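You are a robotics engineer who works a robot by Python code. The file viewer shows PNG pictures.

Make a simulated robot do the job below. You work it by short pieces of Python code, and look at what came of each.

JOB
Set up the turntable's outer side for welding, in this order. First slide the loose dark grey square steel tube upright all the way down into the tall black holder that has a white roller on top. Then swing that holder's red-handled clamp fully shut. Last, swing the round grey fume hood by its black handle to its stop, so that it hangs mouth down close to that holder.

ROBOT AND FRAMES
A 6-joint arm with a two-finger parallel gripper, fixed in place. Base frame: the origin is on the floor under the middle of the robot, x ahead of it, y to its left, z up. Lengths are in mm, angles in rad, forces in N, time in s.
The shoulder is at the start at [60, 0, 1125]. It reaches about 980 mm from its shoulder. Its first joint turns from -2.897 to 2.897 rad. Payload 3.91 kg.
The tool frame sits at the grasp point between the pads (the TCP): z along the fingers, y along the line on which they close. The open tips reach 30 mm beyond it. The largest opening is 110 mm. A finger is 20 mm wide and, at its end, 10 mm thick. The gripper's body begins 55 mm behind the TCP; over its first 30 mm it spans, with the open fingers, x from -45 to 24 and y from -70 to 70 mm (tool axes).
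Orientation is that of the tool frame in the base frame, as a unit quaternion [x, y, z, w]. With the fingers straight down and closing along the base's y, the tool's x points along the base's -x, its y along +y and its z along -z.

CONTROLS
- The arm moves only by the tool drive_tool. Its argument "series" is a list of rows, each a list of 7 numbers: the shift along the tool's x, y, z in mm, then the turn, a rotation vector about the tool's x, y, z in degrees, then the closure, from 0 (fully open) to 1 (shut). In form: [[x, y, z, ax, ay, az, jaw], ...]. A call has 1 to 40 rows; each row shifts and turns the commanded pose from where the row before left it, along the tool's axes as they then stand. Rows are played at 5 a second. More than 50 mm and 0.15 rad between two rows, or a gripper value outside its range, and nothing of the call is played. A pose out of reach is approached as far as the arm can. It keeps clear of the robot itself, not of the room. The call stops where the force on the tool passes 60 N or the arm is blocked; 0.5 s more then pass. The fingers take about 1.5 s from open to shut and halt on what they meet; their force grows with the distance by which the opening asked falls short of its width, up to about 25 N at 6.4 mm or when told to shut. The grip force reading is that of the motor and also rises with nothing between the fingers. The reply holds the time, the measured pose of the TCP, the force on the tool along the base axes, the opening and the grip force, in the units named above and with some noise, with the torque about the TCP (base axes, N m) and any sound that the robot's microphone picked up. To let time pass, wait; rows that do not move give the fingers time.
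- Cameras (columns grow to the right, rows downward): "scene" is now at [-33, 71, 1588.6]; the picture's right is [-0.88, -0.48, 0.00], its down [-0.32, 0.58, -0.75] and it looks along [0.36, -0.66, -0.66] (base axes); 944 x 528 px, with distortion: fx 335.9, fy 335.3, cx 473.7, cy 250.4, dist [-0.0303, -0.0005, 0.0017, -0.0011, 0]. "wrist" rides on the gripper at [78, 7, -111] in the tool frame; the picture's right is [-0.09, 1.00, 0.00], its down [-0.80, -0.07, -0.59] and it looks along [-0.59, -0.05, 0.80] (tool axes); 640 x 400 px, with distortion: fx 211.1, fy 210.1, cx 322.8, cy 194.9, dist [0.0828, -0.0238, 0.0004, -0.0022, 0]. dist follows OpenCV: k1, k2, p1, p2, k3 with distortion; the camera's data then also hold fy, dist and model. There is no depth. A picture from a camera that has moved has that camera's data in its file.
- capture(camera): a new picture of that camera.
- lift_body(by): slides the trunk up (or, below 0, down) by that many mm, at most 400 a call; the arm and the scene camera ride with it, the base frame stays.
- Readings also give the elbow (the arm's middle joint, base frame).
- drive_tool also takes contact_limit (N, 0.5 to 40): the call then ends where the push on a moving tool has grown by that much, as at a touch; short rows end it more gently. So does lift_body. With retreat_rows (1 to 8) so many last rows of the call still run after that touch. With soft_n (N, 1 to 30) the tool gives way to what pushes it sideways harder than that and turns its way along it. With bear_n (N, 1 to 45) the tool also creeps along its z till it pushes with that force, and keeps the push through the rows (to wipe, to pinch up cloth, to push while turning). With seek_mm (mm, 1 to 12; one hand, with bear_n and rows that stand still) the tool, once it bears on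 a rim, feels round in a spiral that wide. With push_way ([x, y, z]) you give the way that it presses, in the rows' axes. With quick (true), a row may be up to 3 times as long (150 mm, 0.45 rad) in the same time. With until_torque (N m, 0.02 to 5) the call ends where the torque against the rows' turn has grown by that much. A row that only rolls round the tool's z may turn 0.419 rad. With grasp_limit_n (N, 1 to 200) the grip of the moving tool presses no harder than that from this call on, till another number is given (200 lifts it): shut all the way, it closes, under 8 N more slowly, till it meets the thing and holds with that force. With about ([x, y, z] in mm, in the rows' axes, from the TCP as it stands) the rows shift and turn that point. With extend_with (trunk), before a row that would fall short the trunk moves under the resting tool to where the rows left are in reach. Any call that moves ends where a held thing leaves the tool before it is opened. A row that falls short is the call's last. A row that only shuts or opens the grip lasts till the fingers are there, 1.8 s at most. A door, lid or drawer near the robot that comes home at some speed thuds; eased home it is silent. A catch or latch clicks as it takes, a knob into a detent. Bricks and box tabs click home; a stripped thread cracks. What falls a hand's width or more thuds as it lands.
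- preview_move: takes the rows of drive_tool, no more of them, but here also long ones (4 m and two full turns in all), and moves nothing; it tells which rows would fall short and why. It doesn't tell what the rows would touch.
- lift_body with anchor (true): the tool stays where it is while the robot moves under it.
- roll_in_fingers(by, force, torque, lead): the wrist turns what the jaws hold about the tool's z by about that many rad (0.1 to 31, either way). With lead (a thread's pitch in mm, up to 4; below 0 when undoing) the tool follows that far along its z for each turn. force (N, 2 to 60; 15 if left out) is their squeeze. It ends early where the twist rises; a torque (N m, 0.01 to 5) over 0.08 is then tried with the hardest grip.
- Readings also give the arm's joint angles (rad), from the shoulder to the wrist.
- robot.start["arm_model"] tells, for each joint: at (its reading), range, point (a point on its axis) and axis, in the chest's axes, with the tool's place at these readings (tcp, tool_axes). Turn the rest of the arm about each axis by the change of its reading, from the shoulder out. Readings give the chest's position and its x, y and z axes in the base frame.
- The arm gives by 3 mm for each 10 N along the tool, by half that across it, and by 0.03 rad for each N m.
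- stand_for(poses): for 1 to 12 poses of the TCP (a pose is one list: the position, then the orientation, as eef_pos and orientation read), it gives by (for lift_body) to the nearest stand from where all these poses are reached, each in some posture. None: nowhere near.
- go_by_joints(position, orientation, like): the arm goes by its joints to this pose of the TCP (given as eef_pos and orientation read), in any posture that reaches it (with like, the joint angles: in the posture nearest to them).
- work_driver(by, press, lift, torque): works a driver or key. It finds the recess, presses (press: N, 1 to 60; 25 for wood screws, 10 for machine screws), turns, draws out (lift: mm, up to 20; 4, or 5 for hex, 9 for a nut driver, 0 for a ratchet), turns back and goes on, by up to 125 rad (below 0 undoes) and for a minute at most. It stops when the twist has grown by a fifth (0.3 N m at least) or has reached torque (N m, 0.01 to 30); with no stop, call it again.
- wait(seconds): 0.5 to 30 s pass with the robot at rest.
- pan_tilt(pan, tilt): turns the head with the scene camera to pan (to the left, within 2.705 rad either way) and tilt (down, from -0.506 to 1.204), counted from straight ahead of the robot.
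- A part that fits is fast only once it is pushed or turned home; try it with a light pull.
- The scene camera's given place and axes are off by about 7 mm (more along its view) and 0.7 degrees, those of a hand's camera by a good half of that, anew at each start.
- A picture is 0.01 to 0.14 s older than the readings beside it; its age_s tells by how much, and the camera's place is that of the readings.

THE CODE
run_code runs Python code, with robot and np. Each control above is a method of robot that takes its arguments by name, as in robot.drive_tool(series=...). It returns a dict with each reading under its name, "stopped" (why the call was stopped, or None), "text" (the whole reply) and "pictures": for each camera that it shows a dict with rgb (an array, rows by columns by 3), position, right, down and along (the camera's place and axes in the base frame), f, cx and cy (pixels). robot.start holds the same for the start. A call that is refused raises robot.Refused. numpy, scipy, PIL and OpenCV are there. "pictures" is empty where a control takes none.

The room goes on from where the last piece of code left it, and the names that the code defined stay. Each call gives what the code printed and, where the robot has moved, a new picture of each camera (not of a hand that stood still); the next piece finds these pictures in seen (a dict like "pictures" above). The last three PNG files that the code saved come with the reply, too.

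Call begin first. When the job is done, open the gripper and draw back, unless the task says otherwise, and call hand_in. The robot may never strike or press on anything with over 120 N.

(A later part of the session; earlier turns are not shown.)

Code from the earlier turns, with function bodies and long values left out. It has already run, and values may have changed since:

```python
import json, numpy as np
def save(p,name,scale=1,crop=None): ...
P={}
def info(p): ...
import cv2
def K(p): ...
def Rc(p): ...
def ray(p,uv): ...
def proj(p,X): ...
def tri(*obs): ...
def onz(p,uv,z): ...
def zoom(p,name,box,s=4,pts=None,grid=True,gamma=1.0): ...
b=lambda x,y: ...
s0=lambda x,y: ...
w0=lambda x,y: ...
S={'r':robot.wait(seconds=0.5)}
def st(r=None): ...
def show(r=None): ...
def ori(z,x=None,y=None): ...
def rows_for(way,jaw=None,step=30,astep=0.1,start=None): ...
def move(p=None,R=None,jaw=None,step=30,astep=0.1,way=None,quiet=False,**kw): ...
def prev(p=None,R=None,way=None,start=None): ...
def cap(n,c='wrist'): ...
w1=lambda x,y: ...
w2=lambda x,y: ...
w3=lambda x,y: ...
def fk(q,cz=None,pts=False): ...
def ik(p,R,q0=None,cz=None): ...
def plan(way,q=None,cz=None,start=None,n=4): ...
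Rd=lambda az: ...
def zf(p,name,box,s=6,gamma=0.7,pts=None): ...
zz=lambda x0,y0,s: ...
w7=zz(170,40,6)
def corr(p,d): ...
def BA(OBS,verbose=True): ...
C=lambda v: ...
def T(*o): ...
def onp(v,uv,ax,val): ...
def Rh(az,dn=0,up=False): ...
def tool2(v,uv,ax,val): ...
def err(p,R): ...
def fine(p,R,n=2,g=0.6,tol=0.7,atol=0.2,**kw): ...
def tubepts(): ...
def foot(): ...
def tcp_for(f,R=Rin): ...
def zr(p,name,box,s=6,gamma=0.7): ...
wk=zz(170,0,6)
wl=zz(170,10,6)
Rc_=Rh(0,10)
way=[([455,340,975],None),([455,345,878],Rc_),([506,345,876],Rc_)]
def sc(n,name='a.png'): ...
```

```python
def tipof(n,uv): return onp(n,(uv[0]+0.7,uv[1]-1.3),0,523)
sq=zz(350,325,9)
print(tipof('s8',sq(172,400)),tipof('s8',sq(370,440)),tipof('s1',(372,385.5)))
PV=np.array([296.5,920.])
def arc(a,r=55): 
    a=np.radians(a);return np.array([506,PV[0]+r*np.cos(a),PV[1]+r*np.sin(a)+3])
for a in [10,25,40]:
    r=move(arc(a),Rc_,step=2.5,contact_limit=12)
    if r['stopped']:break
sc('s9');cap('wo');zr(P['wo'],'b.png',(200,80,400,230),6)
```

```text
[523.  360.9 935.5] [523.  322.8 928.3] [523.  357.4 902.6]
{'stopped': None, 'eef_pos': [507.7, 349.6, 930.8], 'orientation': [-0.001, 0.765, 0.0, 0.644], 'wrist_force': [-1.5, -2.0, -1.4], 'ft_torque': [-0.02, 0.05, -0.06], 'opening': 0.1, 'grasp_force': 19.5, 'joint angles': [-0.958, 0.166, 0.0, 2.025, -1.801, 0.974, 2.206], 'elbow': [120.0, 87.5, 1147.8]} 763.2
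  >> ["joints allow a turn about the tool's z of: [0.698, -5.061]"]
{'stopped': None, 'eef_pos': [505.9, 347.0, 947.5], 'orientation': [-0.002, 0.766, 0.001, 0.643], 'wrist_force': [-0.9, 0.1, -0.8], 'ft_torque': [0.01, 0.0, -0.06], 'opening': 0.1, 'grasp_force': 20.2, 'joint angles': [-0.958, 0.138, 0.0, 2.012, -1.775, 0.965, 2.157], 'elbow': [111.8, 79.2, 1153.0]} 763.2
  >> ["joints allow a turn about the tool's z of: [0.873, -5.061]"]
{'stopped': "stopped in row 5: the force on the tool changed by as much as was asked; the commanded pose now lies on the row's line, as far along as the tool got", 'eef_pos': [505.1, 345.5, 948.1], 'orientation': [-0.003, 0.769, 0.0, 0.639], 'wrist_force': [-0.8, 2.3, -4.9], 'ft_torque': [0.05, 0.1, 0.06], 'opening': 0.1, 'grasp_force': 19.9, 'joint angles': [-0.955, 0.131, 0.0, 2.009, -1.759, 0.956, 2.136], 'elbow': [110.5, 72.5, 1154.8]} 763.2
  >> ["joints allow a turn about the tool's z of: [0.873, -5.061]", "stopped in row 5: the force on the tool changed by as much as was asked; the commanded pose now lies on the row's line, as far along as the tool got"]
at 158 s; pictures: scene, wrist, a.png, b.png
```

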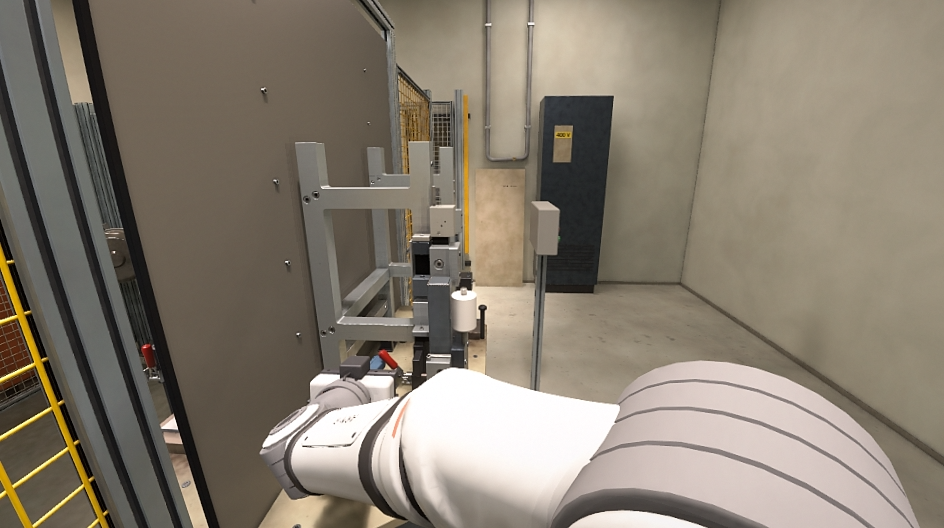

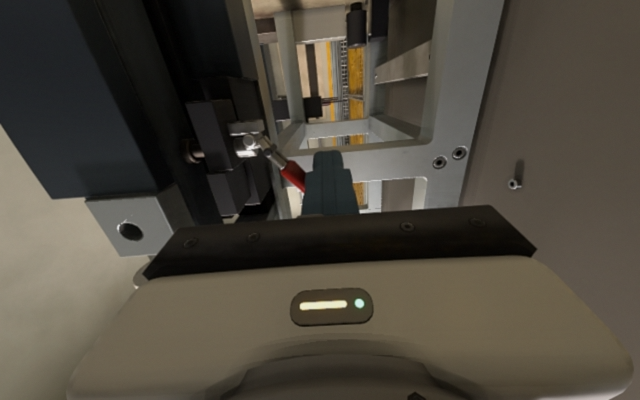

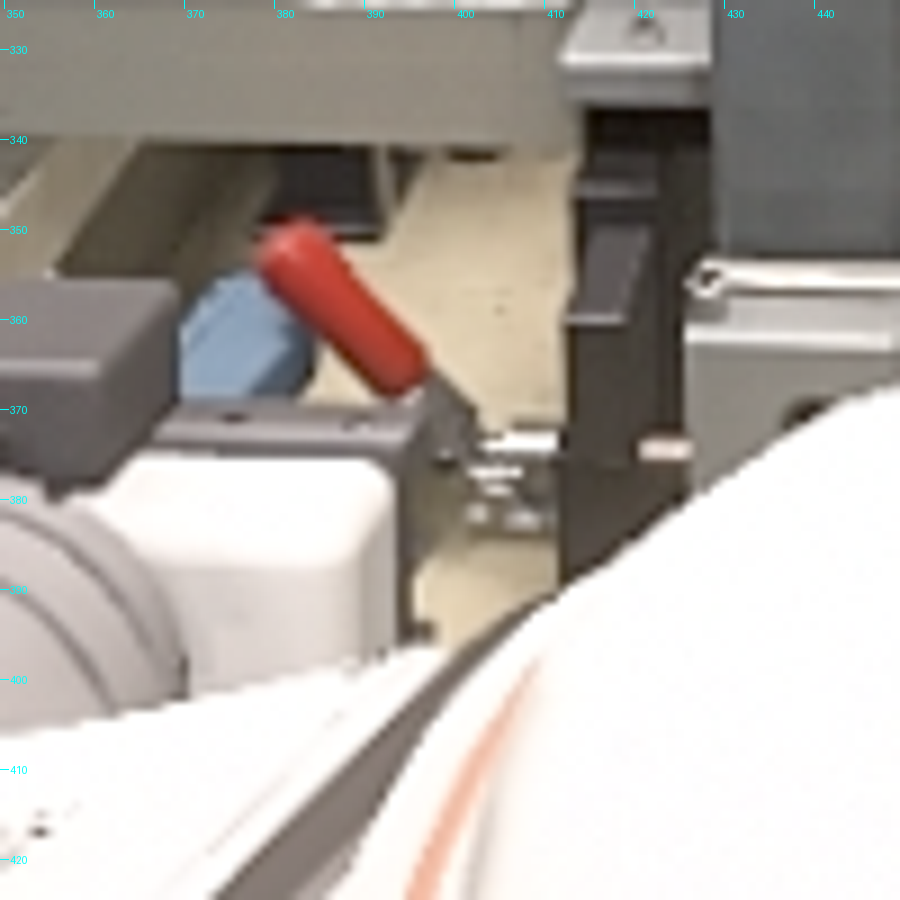

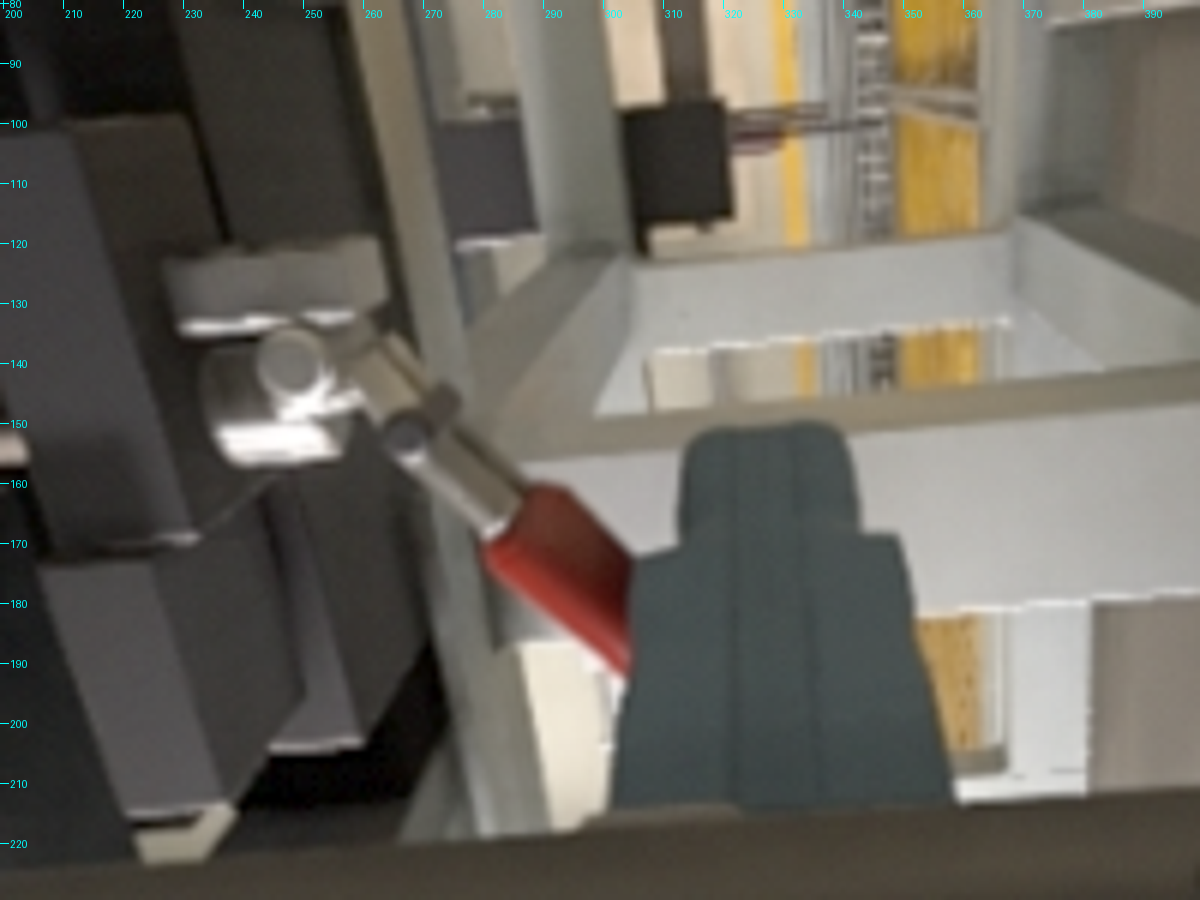

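```python
print(tipof('s9',sq(277,238)),tipof('s9',sq(410,378)))
def stepw(d,**kw):
    p,R=st();r=robot.drive_tool(series=[list(map(float,R.inv().apply(d)))+[0,0,0,S['jaw']]]+[[0,0,0,0,0,0,S['jaw']]]*2,**kw);st(r)
    ex=[l for l in r['text'].split('\n') if 'mean' in l or 'sound' in l or 'hear' in l or 'click' in l]
    print(r['eef_pos'],r['wrist_force'],r['ft_torque'],r['stopped'],ex);return r
for i in range(8):
    a=np.radians(42+i*2)
    r=stepw(2.0*np.array([0,-np.sin(a),np.cos(a)]))
    if np.linalg.norm(r['wrist_force'])>28 or r['stopped']:break
sc('s10');cap('wp');zr(P['wp'],'b.png',(170,80,370,230),6)
```

```text
[523.  338.  970.9] [523.  314.4 942. ]
[505.2, 343.7, 949.2] [-0.3, 6.8, -8.3] [0.04, 0.13, 0.08] None ['mean force: [-0.77, 5.65, -8.09]']
[505.2, 343.2, 949.7] [-1.0, 8.0, -11.0] [0.06, 0.15, 0.18] None ['mean force: [-1.68, 8.4, -10.46]']
[506.5, 344.2, 951.0] [-1.7, 10.5, -13.2] [0.02, 0.21, 0.17] None ['mean force: [-1.45, 11.05, -12.7]']
[506.6, 343.8, 951.3] [-1.6, 11.9, -14.5] [0.04, 0.22, 0.2] None ['mean force: [-1.38, 13.28, -15.05]']
[506.0, 342.3, 950.9] [-3.9, 14.2, -16.5] [0.05, 0.25, 0.22] None ['mean force: [-4.8, 14.76, -17.63]']
[506.0, 341.9, 951.3] [-4.5, 18.4, -19.2] [0.06, 0.28, 0.24] None ['mean force: [-4.51, 17.62, -19.15]']
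[505.7, 340.1, 951.5] [-4.6, 21.8, -20.4] [0.07, 0.32, 0.32] None ['mean force: [-4.5, 21.83, -20.62]']
at 163 s; pictures: scene, wrist, a.png, b.png
```

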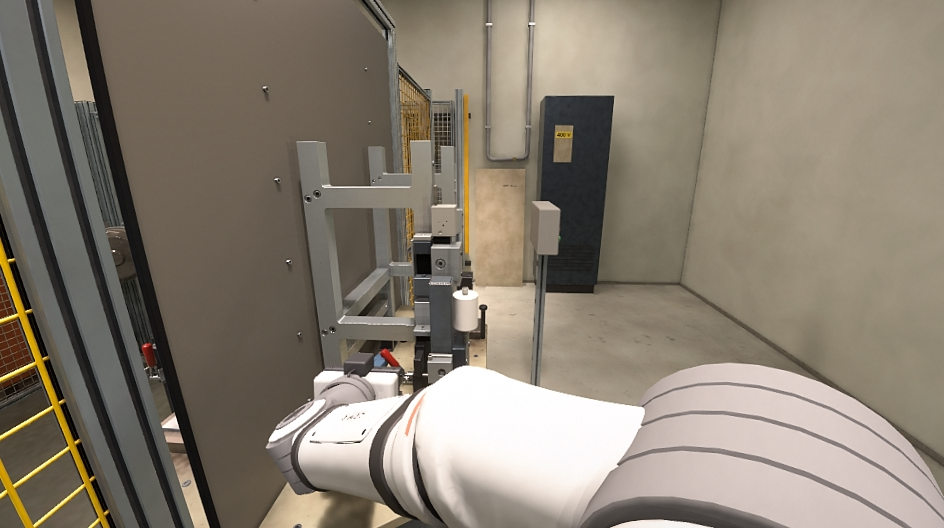

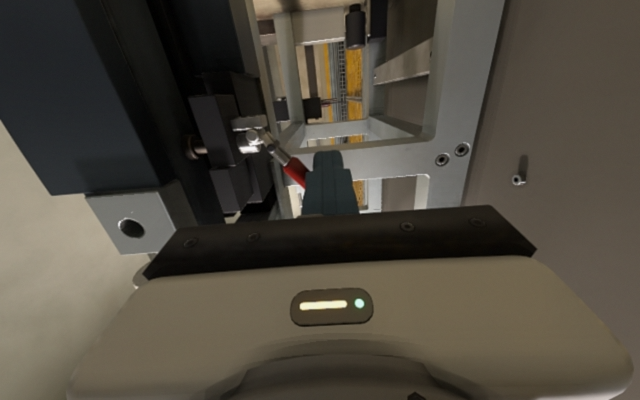

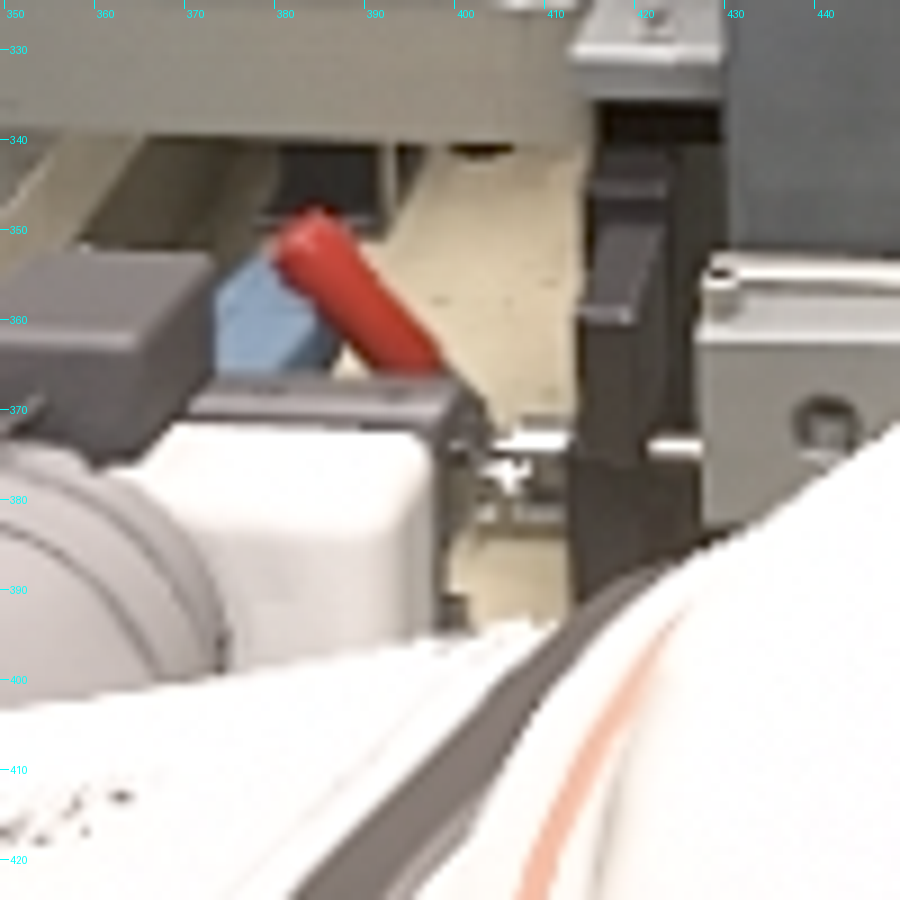

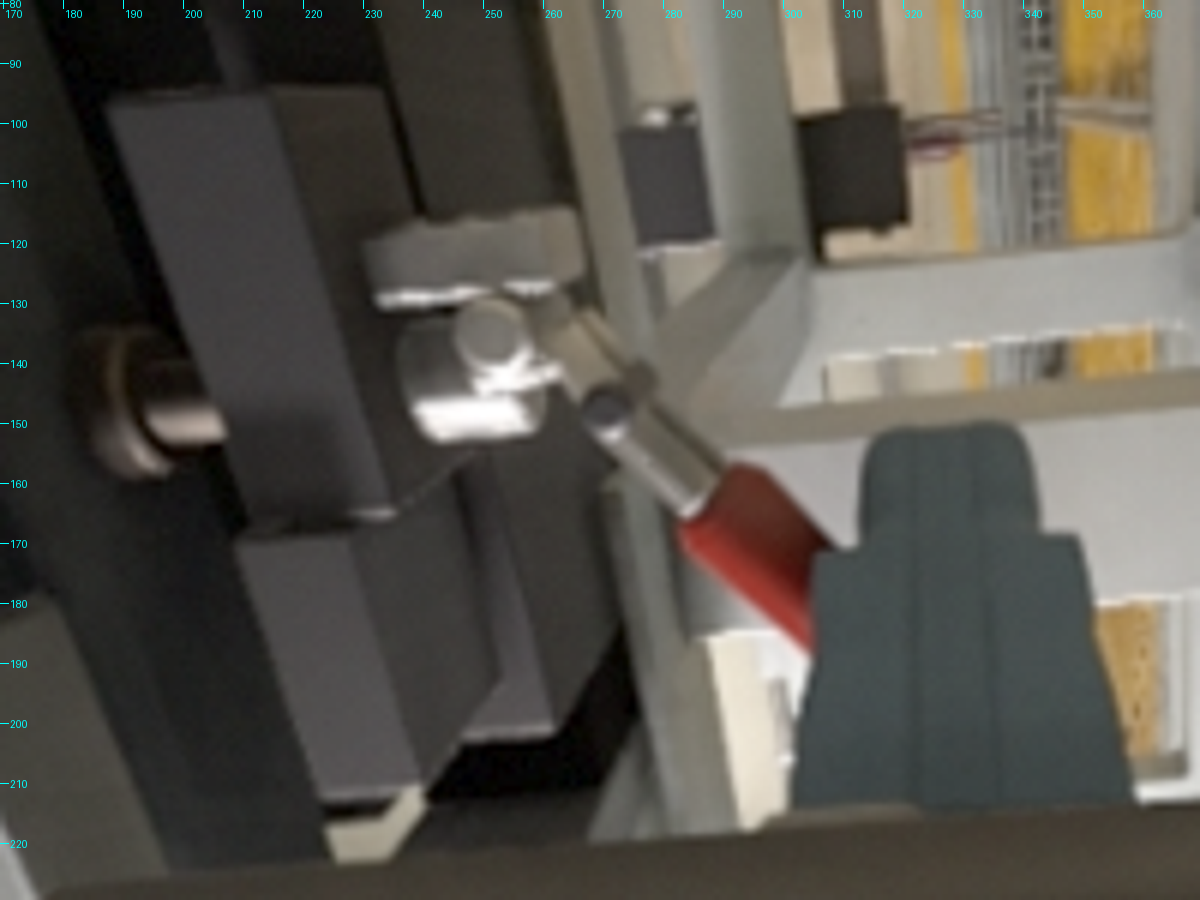

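```python
print(S['r']['text'])
for i in range(5):
    a=np.radians(48)
    r=stepw(-5.0*np.array([0,-np.sin(a),np.cos(a)]))
sc('s11');cap('wq');zr(P['wq'],'b.png',(170,80,370,230),6)
def shift(a,b,box):
    g=lambda p:cv2.cvtColor(p['rgb'],cv2.COLOR_RGB2GRAY)[box[1]:box[3],box[0]:box[2]].astype(np.float32)
    A,B=g(P[a]),g(P[b]);W=np.eye(2,3,dtype=np.float32)
    cv2.findTransformECC(A,B,W,cv2.MOTION_TRANSLATION,(3,200,1e-6),None,3);return W[:,2].round(2)
for n in ['s8','s9','s10','s11']:
    print(n,'fixture',shift('s1',n,(290,135,440,235)),'bg',shift('s1',n,(530,90,630,200)))
```

```text
time_s: 163.1
eef_pos: [505.7, 340.1, 951.5]
orientation: [-0.005, 0.773, 0.003, 0.635]
wrist_force: [-4.6, 21.8, -20.4]
mean force: [-4.5, 21.83, -20.62]
ft_torque: [0.07, 0.32, 0.32]
opening: 0.1
grasp_force: 19.5
joint angles: [-0.944, 0.11, 0.0, 2.018, -1.752, 0.929, 2.124]
elbow: [106.7, 66.1, 1156.0]
joints allow a turn about the tool's z of: [0.873, -5.061]
trunk travel left (down, up): [-187.0, 423.0]
chest position: [-0.8, 2.2, 762.4]
chest axes: [[1.0, 0.0, -0.0009], [0.0, 1.0, -0.003], [0.0009, 0.003, 1.0]]
head pan, tilt: [0.052, 0.248]
[505.6, 343.0, 950.3] [-1.7, 16.1, -15.5] [0.04, 0.27, 0.26] None ['mean force: [-1.47, 16.65, -14.36]']
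[505.6, 344.2, 948.5] [-0.7, 8.6, -7.6] [0.03, 0.12, 0.14] None ['mean force: [-0.94, 10.29, -8.23]']
[506.5, 344.4, 948.6] [-3.5, 3.6, -4.7] [0.01, 0.07, 0.02] None ['mean force: [-3.14, 3.92, -4.24]']
[508.3, 349.6, 945.3] [0.4, 0.3, -0.6] [-0.04, -0.01, 0.0] None ['mean force: [0.03, -0.14, -0.25]']
[506.3, 350.3, 941.6] [0.4, 0.2, 0.3] [0.0, -0.01, 0.01] None ['mean force: [-0.47, 0.08, -0.19]']
s8 fixture [0.03 0.14] bg [-0.01  0.06]
s9 fixture [ 0.18 -0.01] bg [0.07 0.06]
s10 fixture [ 1.26 -0.76] bg [ 0.48 -0.09]
s11 fixture [0.06 0.12] bg [0.   0.11]
at 167 s; pictures: scene, wrist, a.png, b.png
```

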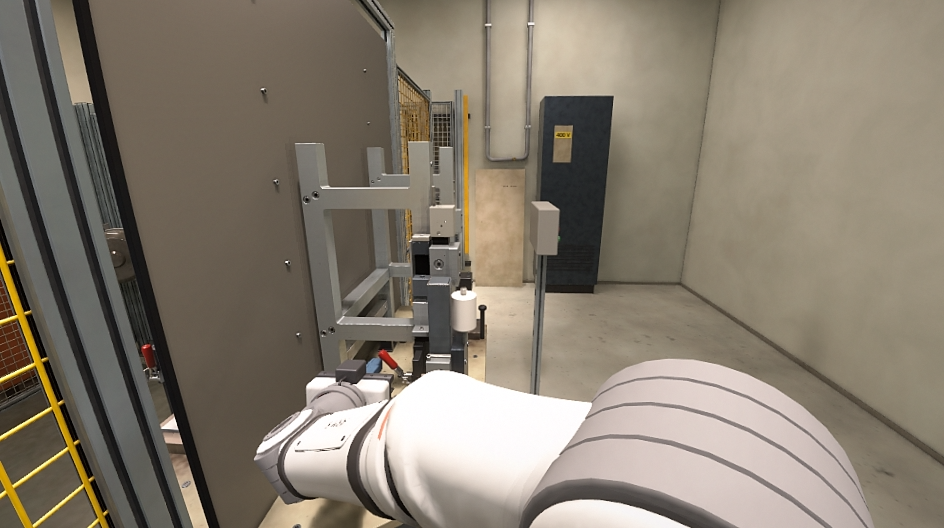

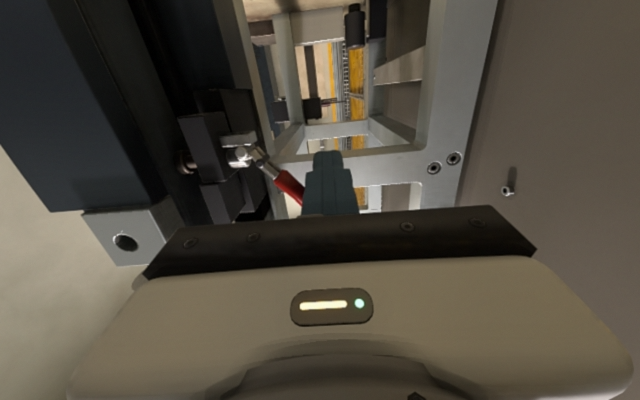

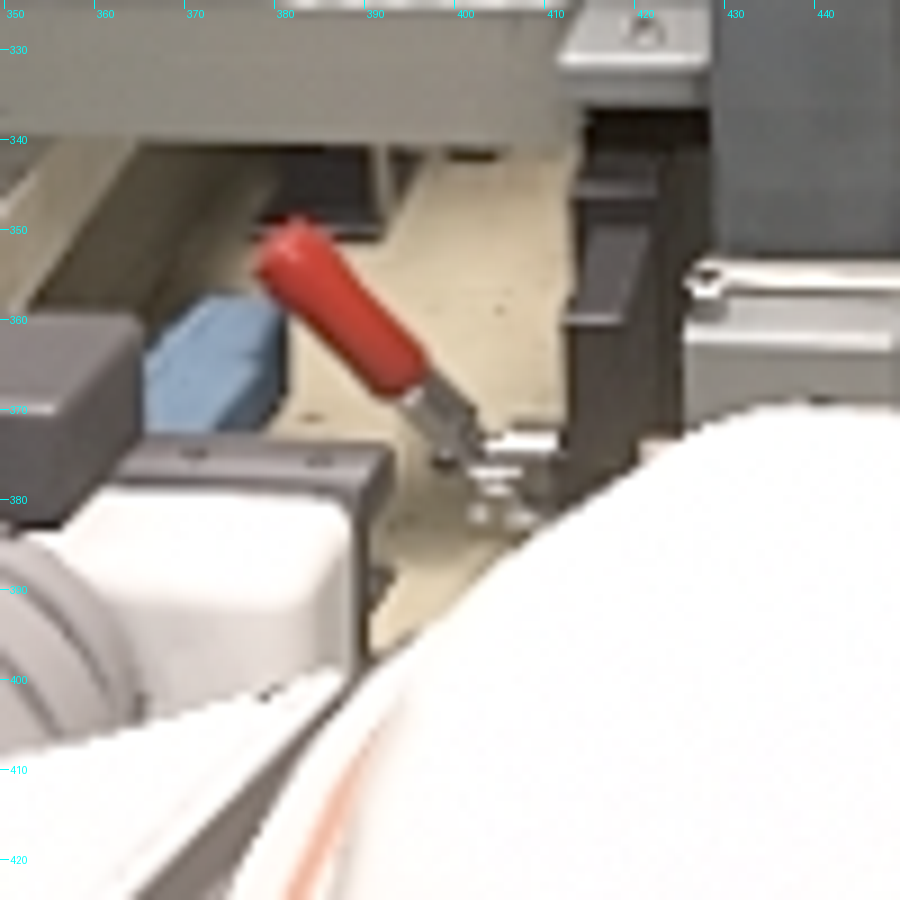

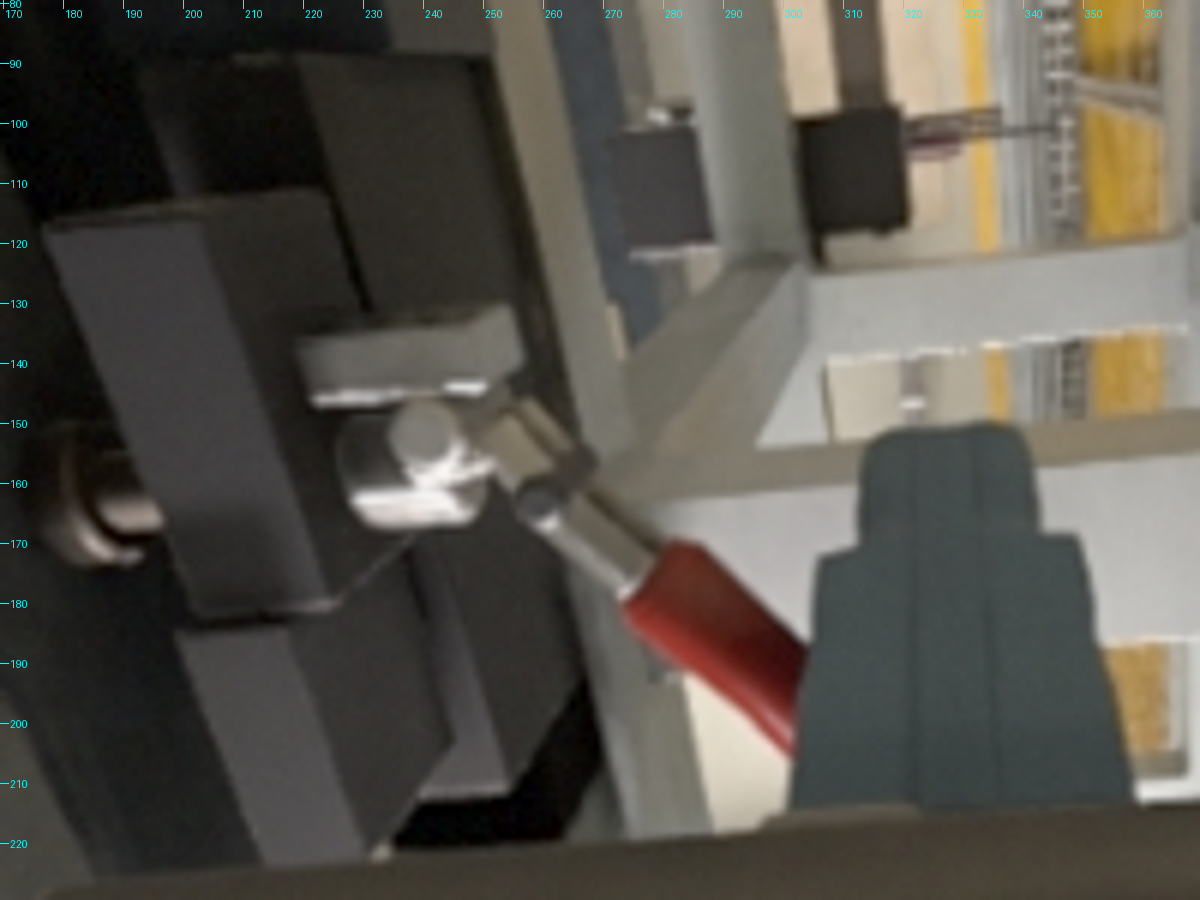

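```python
Ra=Rh(-20,45)
way=[([470,365,940],None),([465,325,915],Ra)]
plan(way,n=5);prev(way=way)
```

```text
[470. 365. 940.] q [-1.055  0.142  2.024 -1.713  1.053  2.163] err 0.0 elbow [ 106.   82. 1152.] wrist [268. 367. 976.]
[465. 325. 915.] q [-0.948  0.158  1.761 -0.849  1.136  1.639] err 0.0 elbow [ 119.   81. 1151.] wrist [ 329.  374. 1060.]
every row is in reach
at 167 s; pictures: scene, wrist
```

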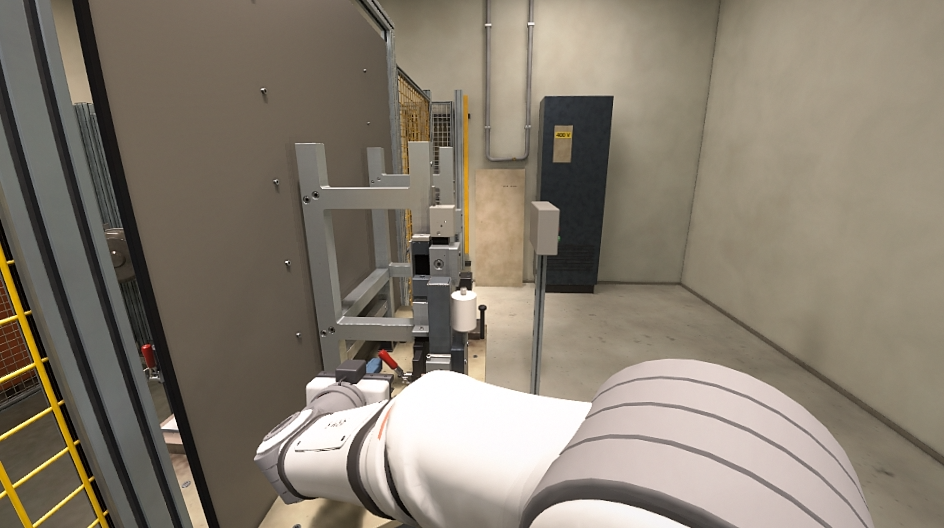

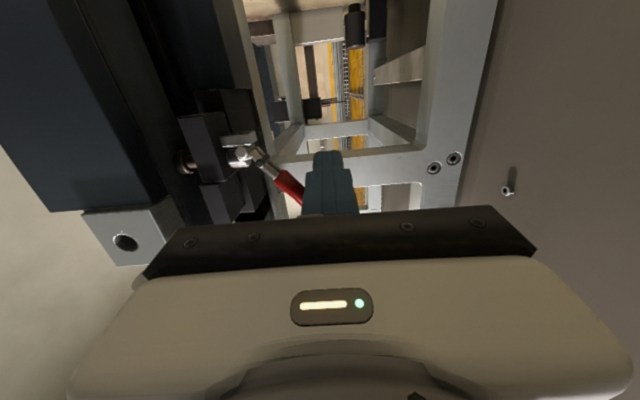

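```python
move(way=way,step=12)
st(robot.wait(seconds=.5));cap('wr')
foot_pts=[[x,y,774.6] for x in(503,538) for y in(216.5,251.5)]
c=proj(C('wr'),[520,250,790])[0].astype(int);print(c)
zoom(C('wr'),'a.png',(c[0]-70,max(0,c[1]-60),c[0]+70,max(0,c[1]-60)+130),8,gamma=.45,pts=foot_pts)
move(way=[([450,300,960],Rh(0,20)),([450,262,985],Rh(0,12))],step=12)
st(robot.wait(seconds=.5));cap('ws')
c=proj(C('ws'),[523,270,935])[0].astype(int);print(c)
zoom(C('ws'),'b.png',(c[0]-70,max(0,c[1]-60),c[0]+100,max(0,c[1]-60)+130),7,gamma=.45)
```

```text
{'stopped': None, 'eef_pos': [465.7, 326.5, 916.7], 'orientation': [0.159, 0.911, -0.065, 0.375], 'wrist_force': [0.0, -0.4, -0.3], 'ft_torque': [0.03, 0.03, 0.02], 'opening': 0.1, 'grasp_force': 19.8, 'joint angles': [-0.948, 0.157, 0.0, 1.758, -0.845, 1.133, 1.63], 'elbow': [116.9, 80.5, 1151.2]} 761.6
  >> ["joints allow a turn about the tool's z of: [1.222, -4.538]"]
[273  87]
{'stopped': None, 'eef_pos': [450.8, 261.0, 986.2], 'orientation': [-0.001, 0.778, 0.0, 0.629], 'wrist_force': [0.8, -0.1, -0.2], 'ft_torque': [0.01, -0.01, 0.01], 'opening': 0.1, 'grasp_force': 20.3, 'joint angles': [-0.939, -0.157, 0.0, 2.197, -1.667, 0.913, 2.004], 'elbow': [44.7, -18.0, 1160.5]} 761.6
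  >> ["joints allow a turn about the tool's z of: [0.873, -4.887]"]
[334  93]
at 173 s; pictures: scene, wrist, a.png, b.png
```

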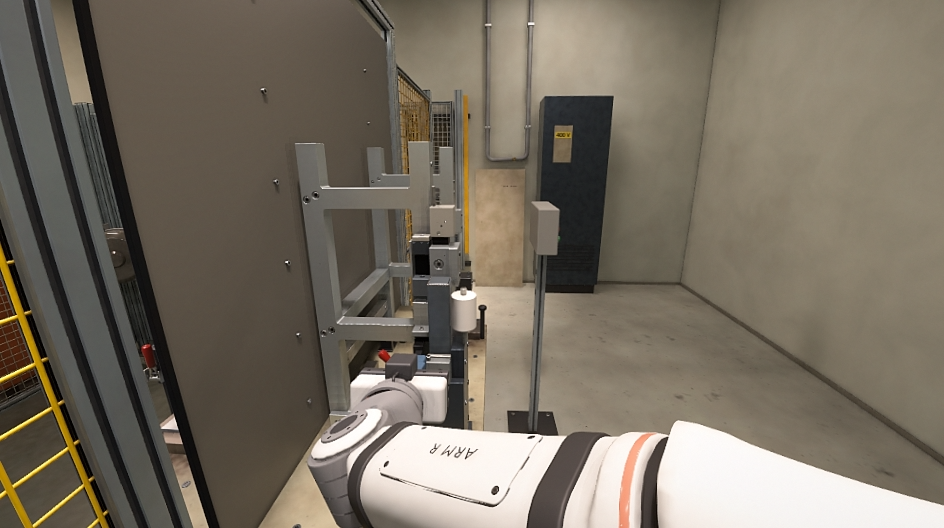

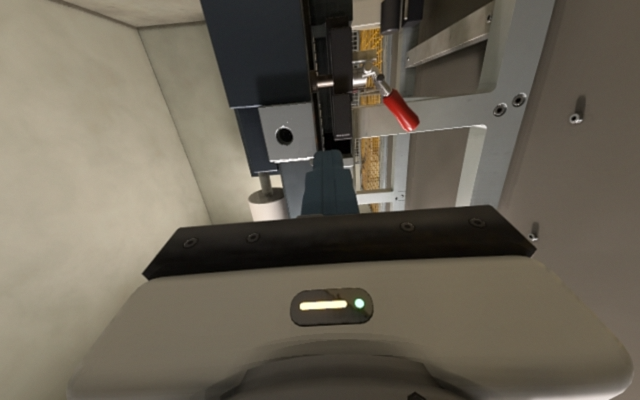

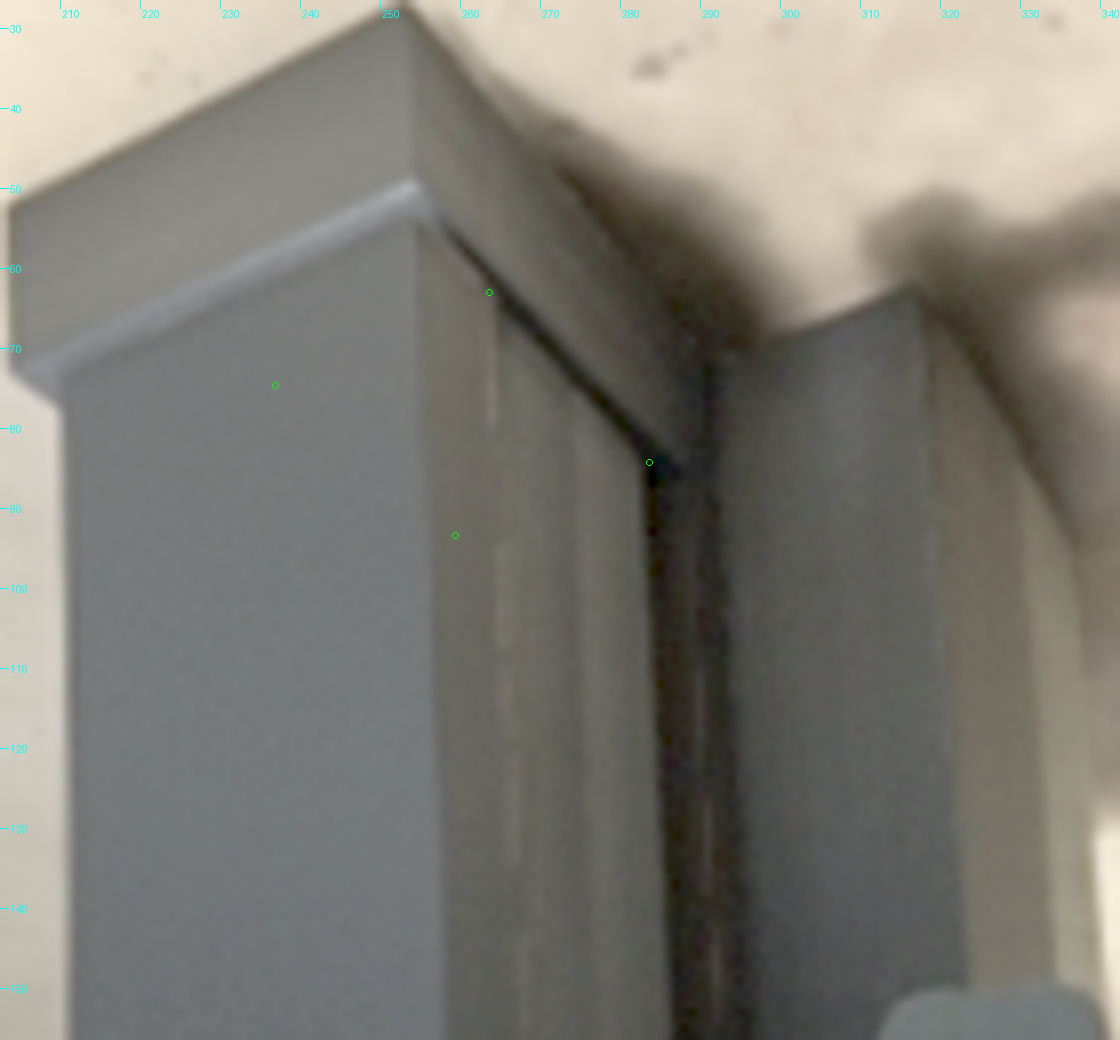

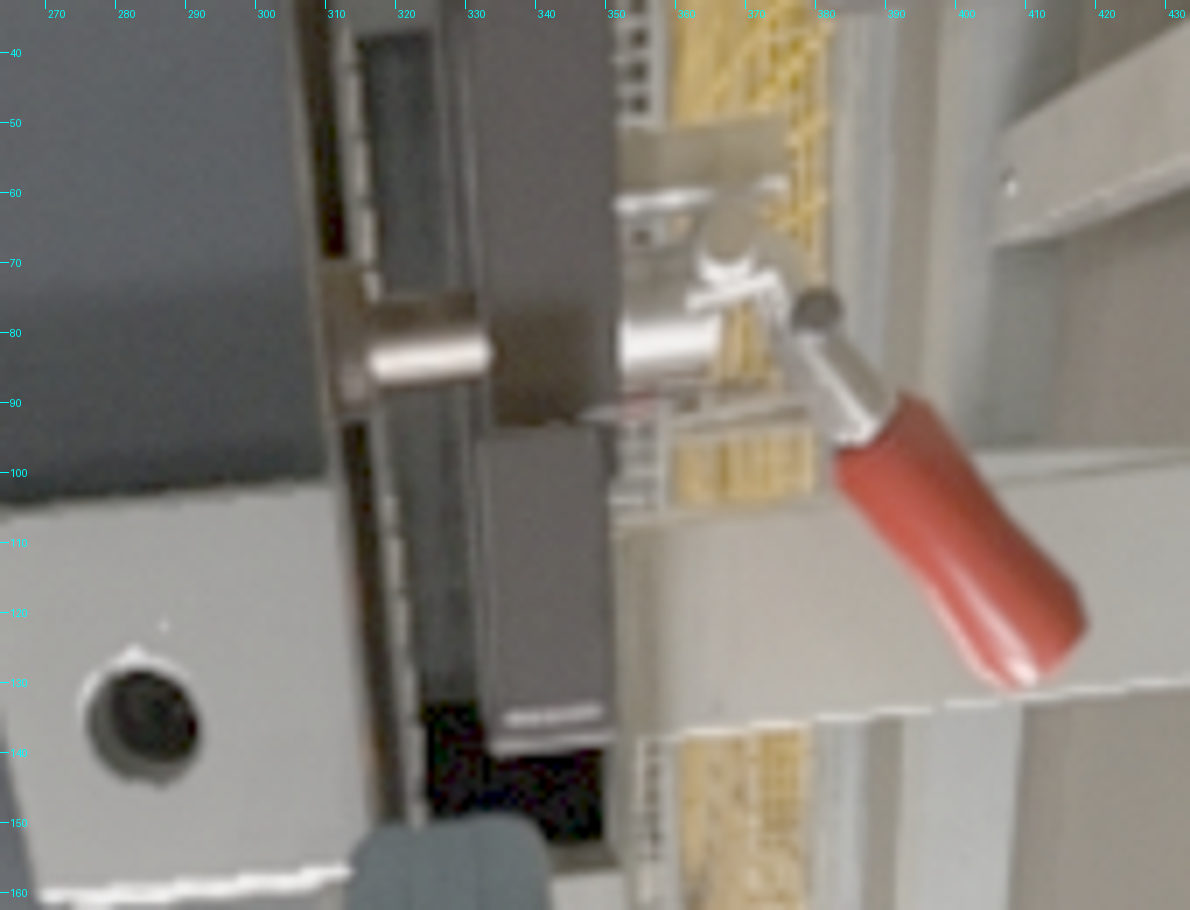

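```python
move(way=[([450,355,965],Rc_),([470,358,945],Rc_),([506,356,946],Rc_)],step=10,contact_limit=5)
move([506,349,951],Rc_,step=1.5,contact_limit=6)
a=np.radians(50);nrm=np.array([0,-np.sin(a),np.cos(a)])
cap('wt')
for i in range(8):
    r=stepw(3.0*nrm)
    if np.linalg.norm(r['wrist_force'])>38 or r['stopped']:break
cap('wu');print(r['text'])
zr(P['wt'],'a.png',(170,80,370,230),5);zr(P['wu'],'b.png',(170,80,370,230),5)
```

```text
{'stopped': None, 'eef_pos': [503.4, 357.4, 944.2], 'orientation': [0.001, 0.764, 0.0, 0.645], 'wrist_force': [-0.1, 0.3, 0.2], 'ft_torque': [0.0, 0.0, -0.01], 'opening': 0.1, 'grasp_force': 19.3, 'joint angles': [-0.974, 0.162, 0.0, 1.991, -1.772, 0.983, 2.164], 'elbow': [115.9, 83.7, 1152.6]} 761.6
  >> ["joints allow a turn about the tool's z of: [0.698, -5.061]"]
{'stopped': None, 'eef_pos': [509.2, 348.9, 950.6], 'orientation': [0.0, 0.767, 0.001, 0.642], 'wrist_force': [-0.9, 0.5, 0.4], 'ft_torque': [0.04, -0.03, -0.01], 'opening': 0.1, 'grasp_force': 19.1, 'joint angles': [-0.955, 0.141, 0.0, 1.995, -1.766, 0.958, 2.145], 'elbow': [114.1, 76.5, 1152.2]} 761.6
  >> ["joints allow a turn about the tool's z of: [0.873, -5.061]"]
[508.3, 347.7, 950.6] [2.3, 4.2, -2.1] [-0.03, 0.05, 0.09] None ['mean force: [2.76, 3.71, -1.81]']
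[508.3, 347.2, 951.0] [1.5, 8.1, -4.5] [0.0, 0.06, 0.12] None ['mean force: [2.02, 6.61, -4.82]']
[507.4, 347.0, 951.5] [3.3, 11.3, -8.2] [0.01, 0.12, 0.21] None ['mean force: [4.07, 11.11, -8.28]']
[508.6, 345.9, 953.1] [0.9, 13.3, -12.2] [0.05, 0.11, 0.18] None ['mean force: [1.4, 12.76, -12.17]']
[508.8, 344.6, 953.4] [0.9, 17.3, -14.0] [0.03, 0.19, 0.22] None ['mean force: [0.72, 17.48, -13.83]']
[508.2, 344.7, 953.2] [3.6, 23.2, -15.4] [-0.02, 0.24, 0.33] None ['mean force: [3.5, 23.03, -15.64]']
[508.4, 344.7, 955.1] [1.0, 26.9, -20.1] [0.02, 0.28, 0.41] None ['mean force: [0.48, 27.31, -20.65]', 'heard: click']
[508.2, 344.6, 954.1] [0.9, 31.7, -24.0] [0.02, 0.33, 0.45] None ['mean force: [-0.3, 31.33, -24.02]']
time_s: 187.8
eef_pos: [508.2, 344.6, 954.1]
orientation: [-0.013, 0.773, 0.004, 0.635]
wrist_force: [0.9, 31.7, -24.0]
mean force: [-0.3, 31.33, -24.02]
ft_torque: [0.02, 0.33, 0.45]
opening: 0.1
grasp_force: 19.1
joint angles: [-0.937, 0.105, 0.0, 2.011, -1.758, 0.911, 2.107]
elbow: [106.6, 62.4, 1156.4]
joints allow a turn about the tool's z of: [0.873, -5.061]
trunk travel left (down, up): [-187.0, 423.0]
chest position: [0.3, 2.2, 762.6]
chest axes: [[1.0, 0.0, -0.0016], [0.0, 1.0, -0.004], [0.0016, 0.004, 1.0]]
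head pan, tilt: [0.052, 0.248]
at 188 s; pictures: scene, wrist, a.png, b.png
```

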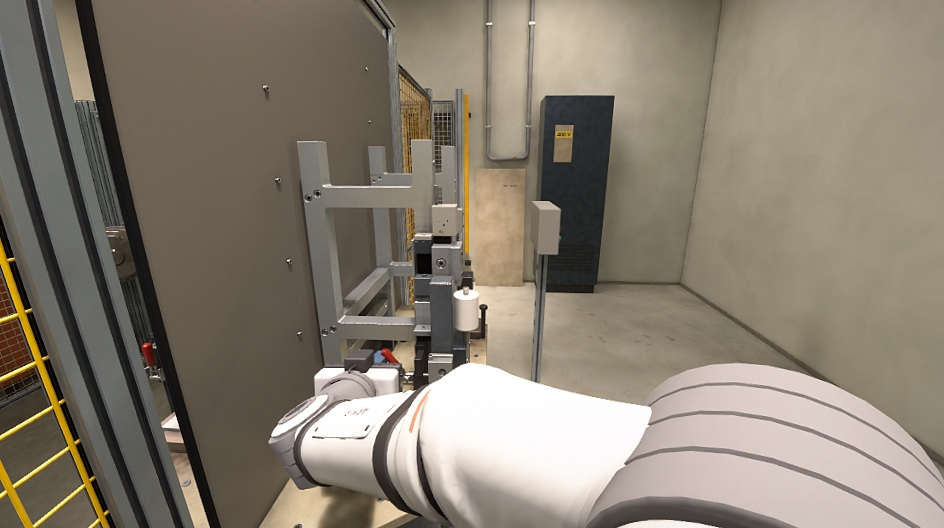

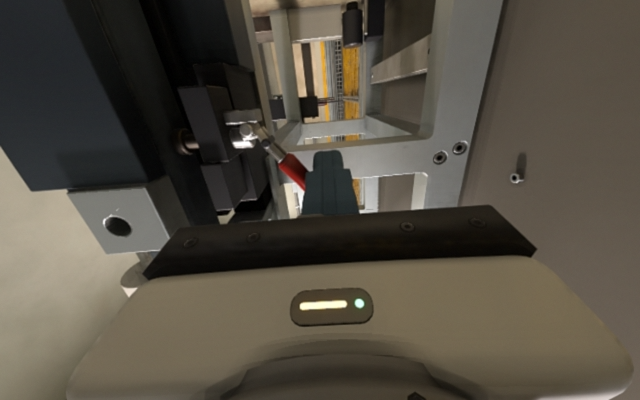

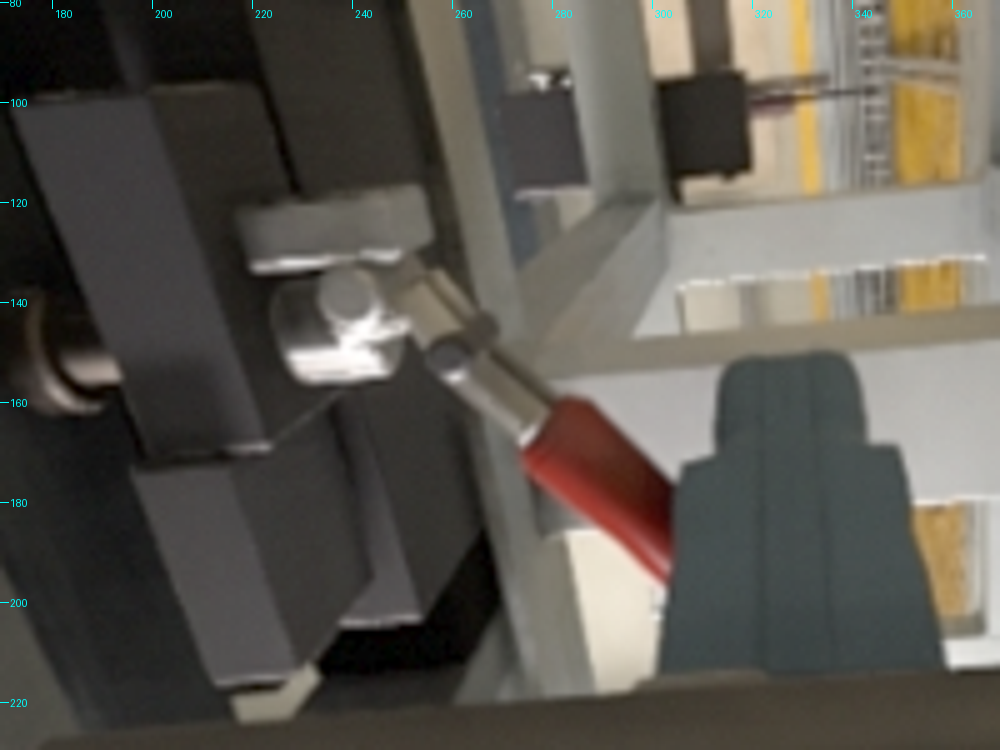

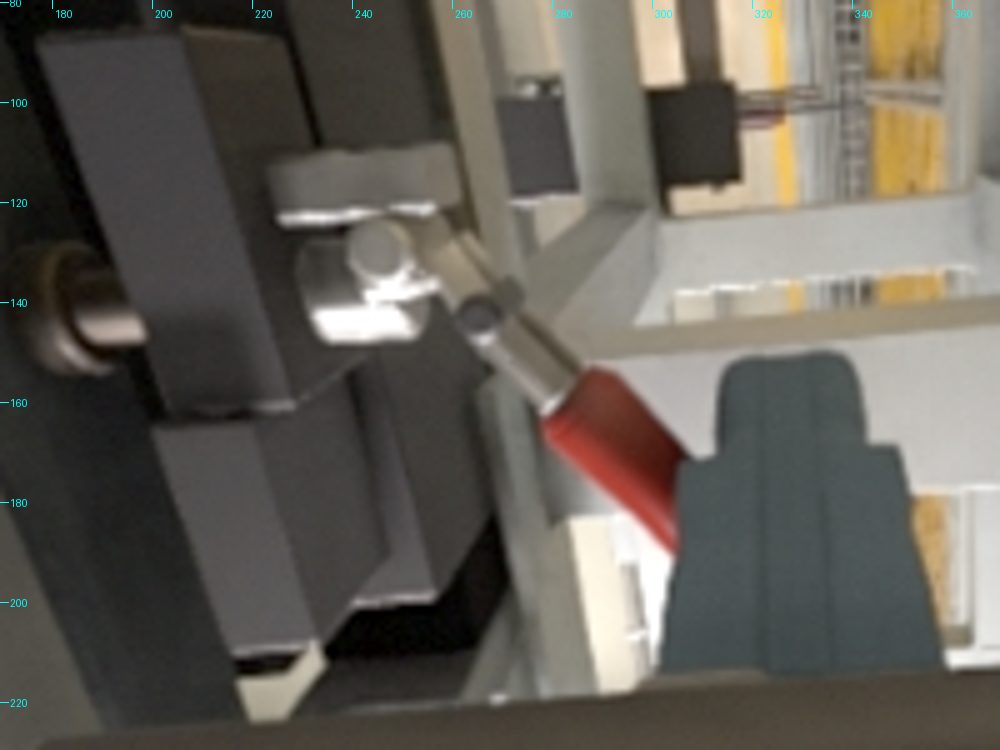

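```python
for i in range(6):
    r=stepw(-5.0*nrm)
sc('s12');cap('wv')
move([470,360,945],Rc_,step=10)
move(way=[([450,300,960],Rh(0,20)),([450,262,985],Rh(0,12))],step=12)
st(robot.wait(seconds=.5));cap('ws2')
c=np.array([334,93])
zoom(C('ws2'),'b.png',(c[0]-70,max(0,c[1]-60),c[0]+100,max(0,c[1]-60)+130),7,gamma=.45)
def redfit(v,box):
    a=P[v]['rgb'].astype(float);m=(a[...,0]>1.5*a[...,1]+15)&(a[...,0]>1.5*a[...,2]+15)
    vv,uu=np.nonzero(m);k=(uu>=box[0])&(uu<box[2])&(vv>=box[1])&(vv<box[3])
    X=np.array([onp(v,(u,w),0,523) for u,w in zip(uu[k],vv[k])])[:,1:]
    e=np.linalg.svd(X-X.mean(0),full_matrices=False)[2][0];e*=np.sign(e[0])
    return X.mean(0).round(2),np.degrees(np.arctan2(e[1],e[0])).round(2),len(X)
print(redfit('wk',(290,10,370,80)),redfit('ws',(370,70,430,140)),redfit('ws2',(370,70,430,140)))
print(redfit('s11',(370,340,410,380)),redfit('s12',(370,340,410,380)))
```

```text
[508.9, 344.1, 954.3] [0.6, 26.6, -17.9] [0.02, 0.23, 0.35] None ['mean force: [0.66, 26.14, -18.71]']
[508.3, 345.9, 953.3] [1.3, 17.3, -14.0] [0.01, 0.21, 0.24] None ['mean force: [0.55, 16.61, -14.2]']
[507.8, 346.0, 952.6] [0.9, 10.6, -10.3] [0.0, 0.11, 0.18] None ['mean force: [0.87, 11.23, -10.08]']
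[507.8, 347.6, 951.6] [-1.7, 1.7, -7.7] [0.08, 0.05, 0.02] None ['mean force: [-1.0, 1.72, -6.8]']
[509.0, 350.0, 950.2] [0.0, 0.5, -0.3] [-0.03, -0.04, -0.04] None ['mean force: [-0.23, 0.21, 0.2]']
[508.8, 354.2, 946.8] [0.0, 0.5, 0.0] [-0.01, 0.0, -0.01] None ['mean force: [-0.14, 0.06, -0.24]']
{'stopped': None, 'eef_pos': [468.5, 359.6, 946.0], 'orientation': [0.001, 0.766, -0.001, 0.643], 'wrist_force': [0.3, -0.1, -0.1], 'ft_torque': [0.05, 0.04, 0.01], 'opening': 0.1, 'grasp_force': 19.7, 'joint angles': [-1.049, 0.12, 0.0, 2.039, -1.719, 1.045, 2.152], 'elbow': [104.3, 75.1, 1154.1]} 762.5
  >> ["joints allow a turn about the tool's z of: [0.873, -5.061]"]
{'stopped': None, 'eef_pos': [451.4, 262.7, 985.8], 'orientation': [-0.002, 0.776, 0.001, 0.63], 'wrist_force': [0.3, -0.1, 0.8], 'ft_torque': [-0.01, -0.01, 0.0], 'opening': 0.1, 'grasp_force': 19.7, 'joint angles': [-0.941, -0.15, 0.0, 2.197, -1.677, 0.913, 2.014], 'elbow': [48.7, -21.0, 1165.6]} 762.5
  >> ["joints allow a turn about the tool's z of: [0.873, -4.887]"]
(array([339.81, 905.3 ]), np.float64(-15.92), 920) (array([324.91, 953.47]), np.float64(48.56), 667) (array([325.24, 953.67]), np.float64(48.23), 655)
(array([328.29, 954.83]), np.float64(53.48), 181) (array([328.25, 954.96]), np.float64(53.43), 180)
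at 196 s; pictures: scene, wrist, a.png, b.png
```

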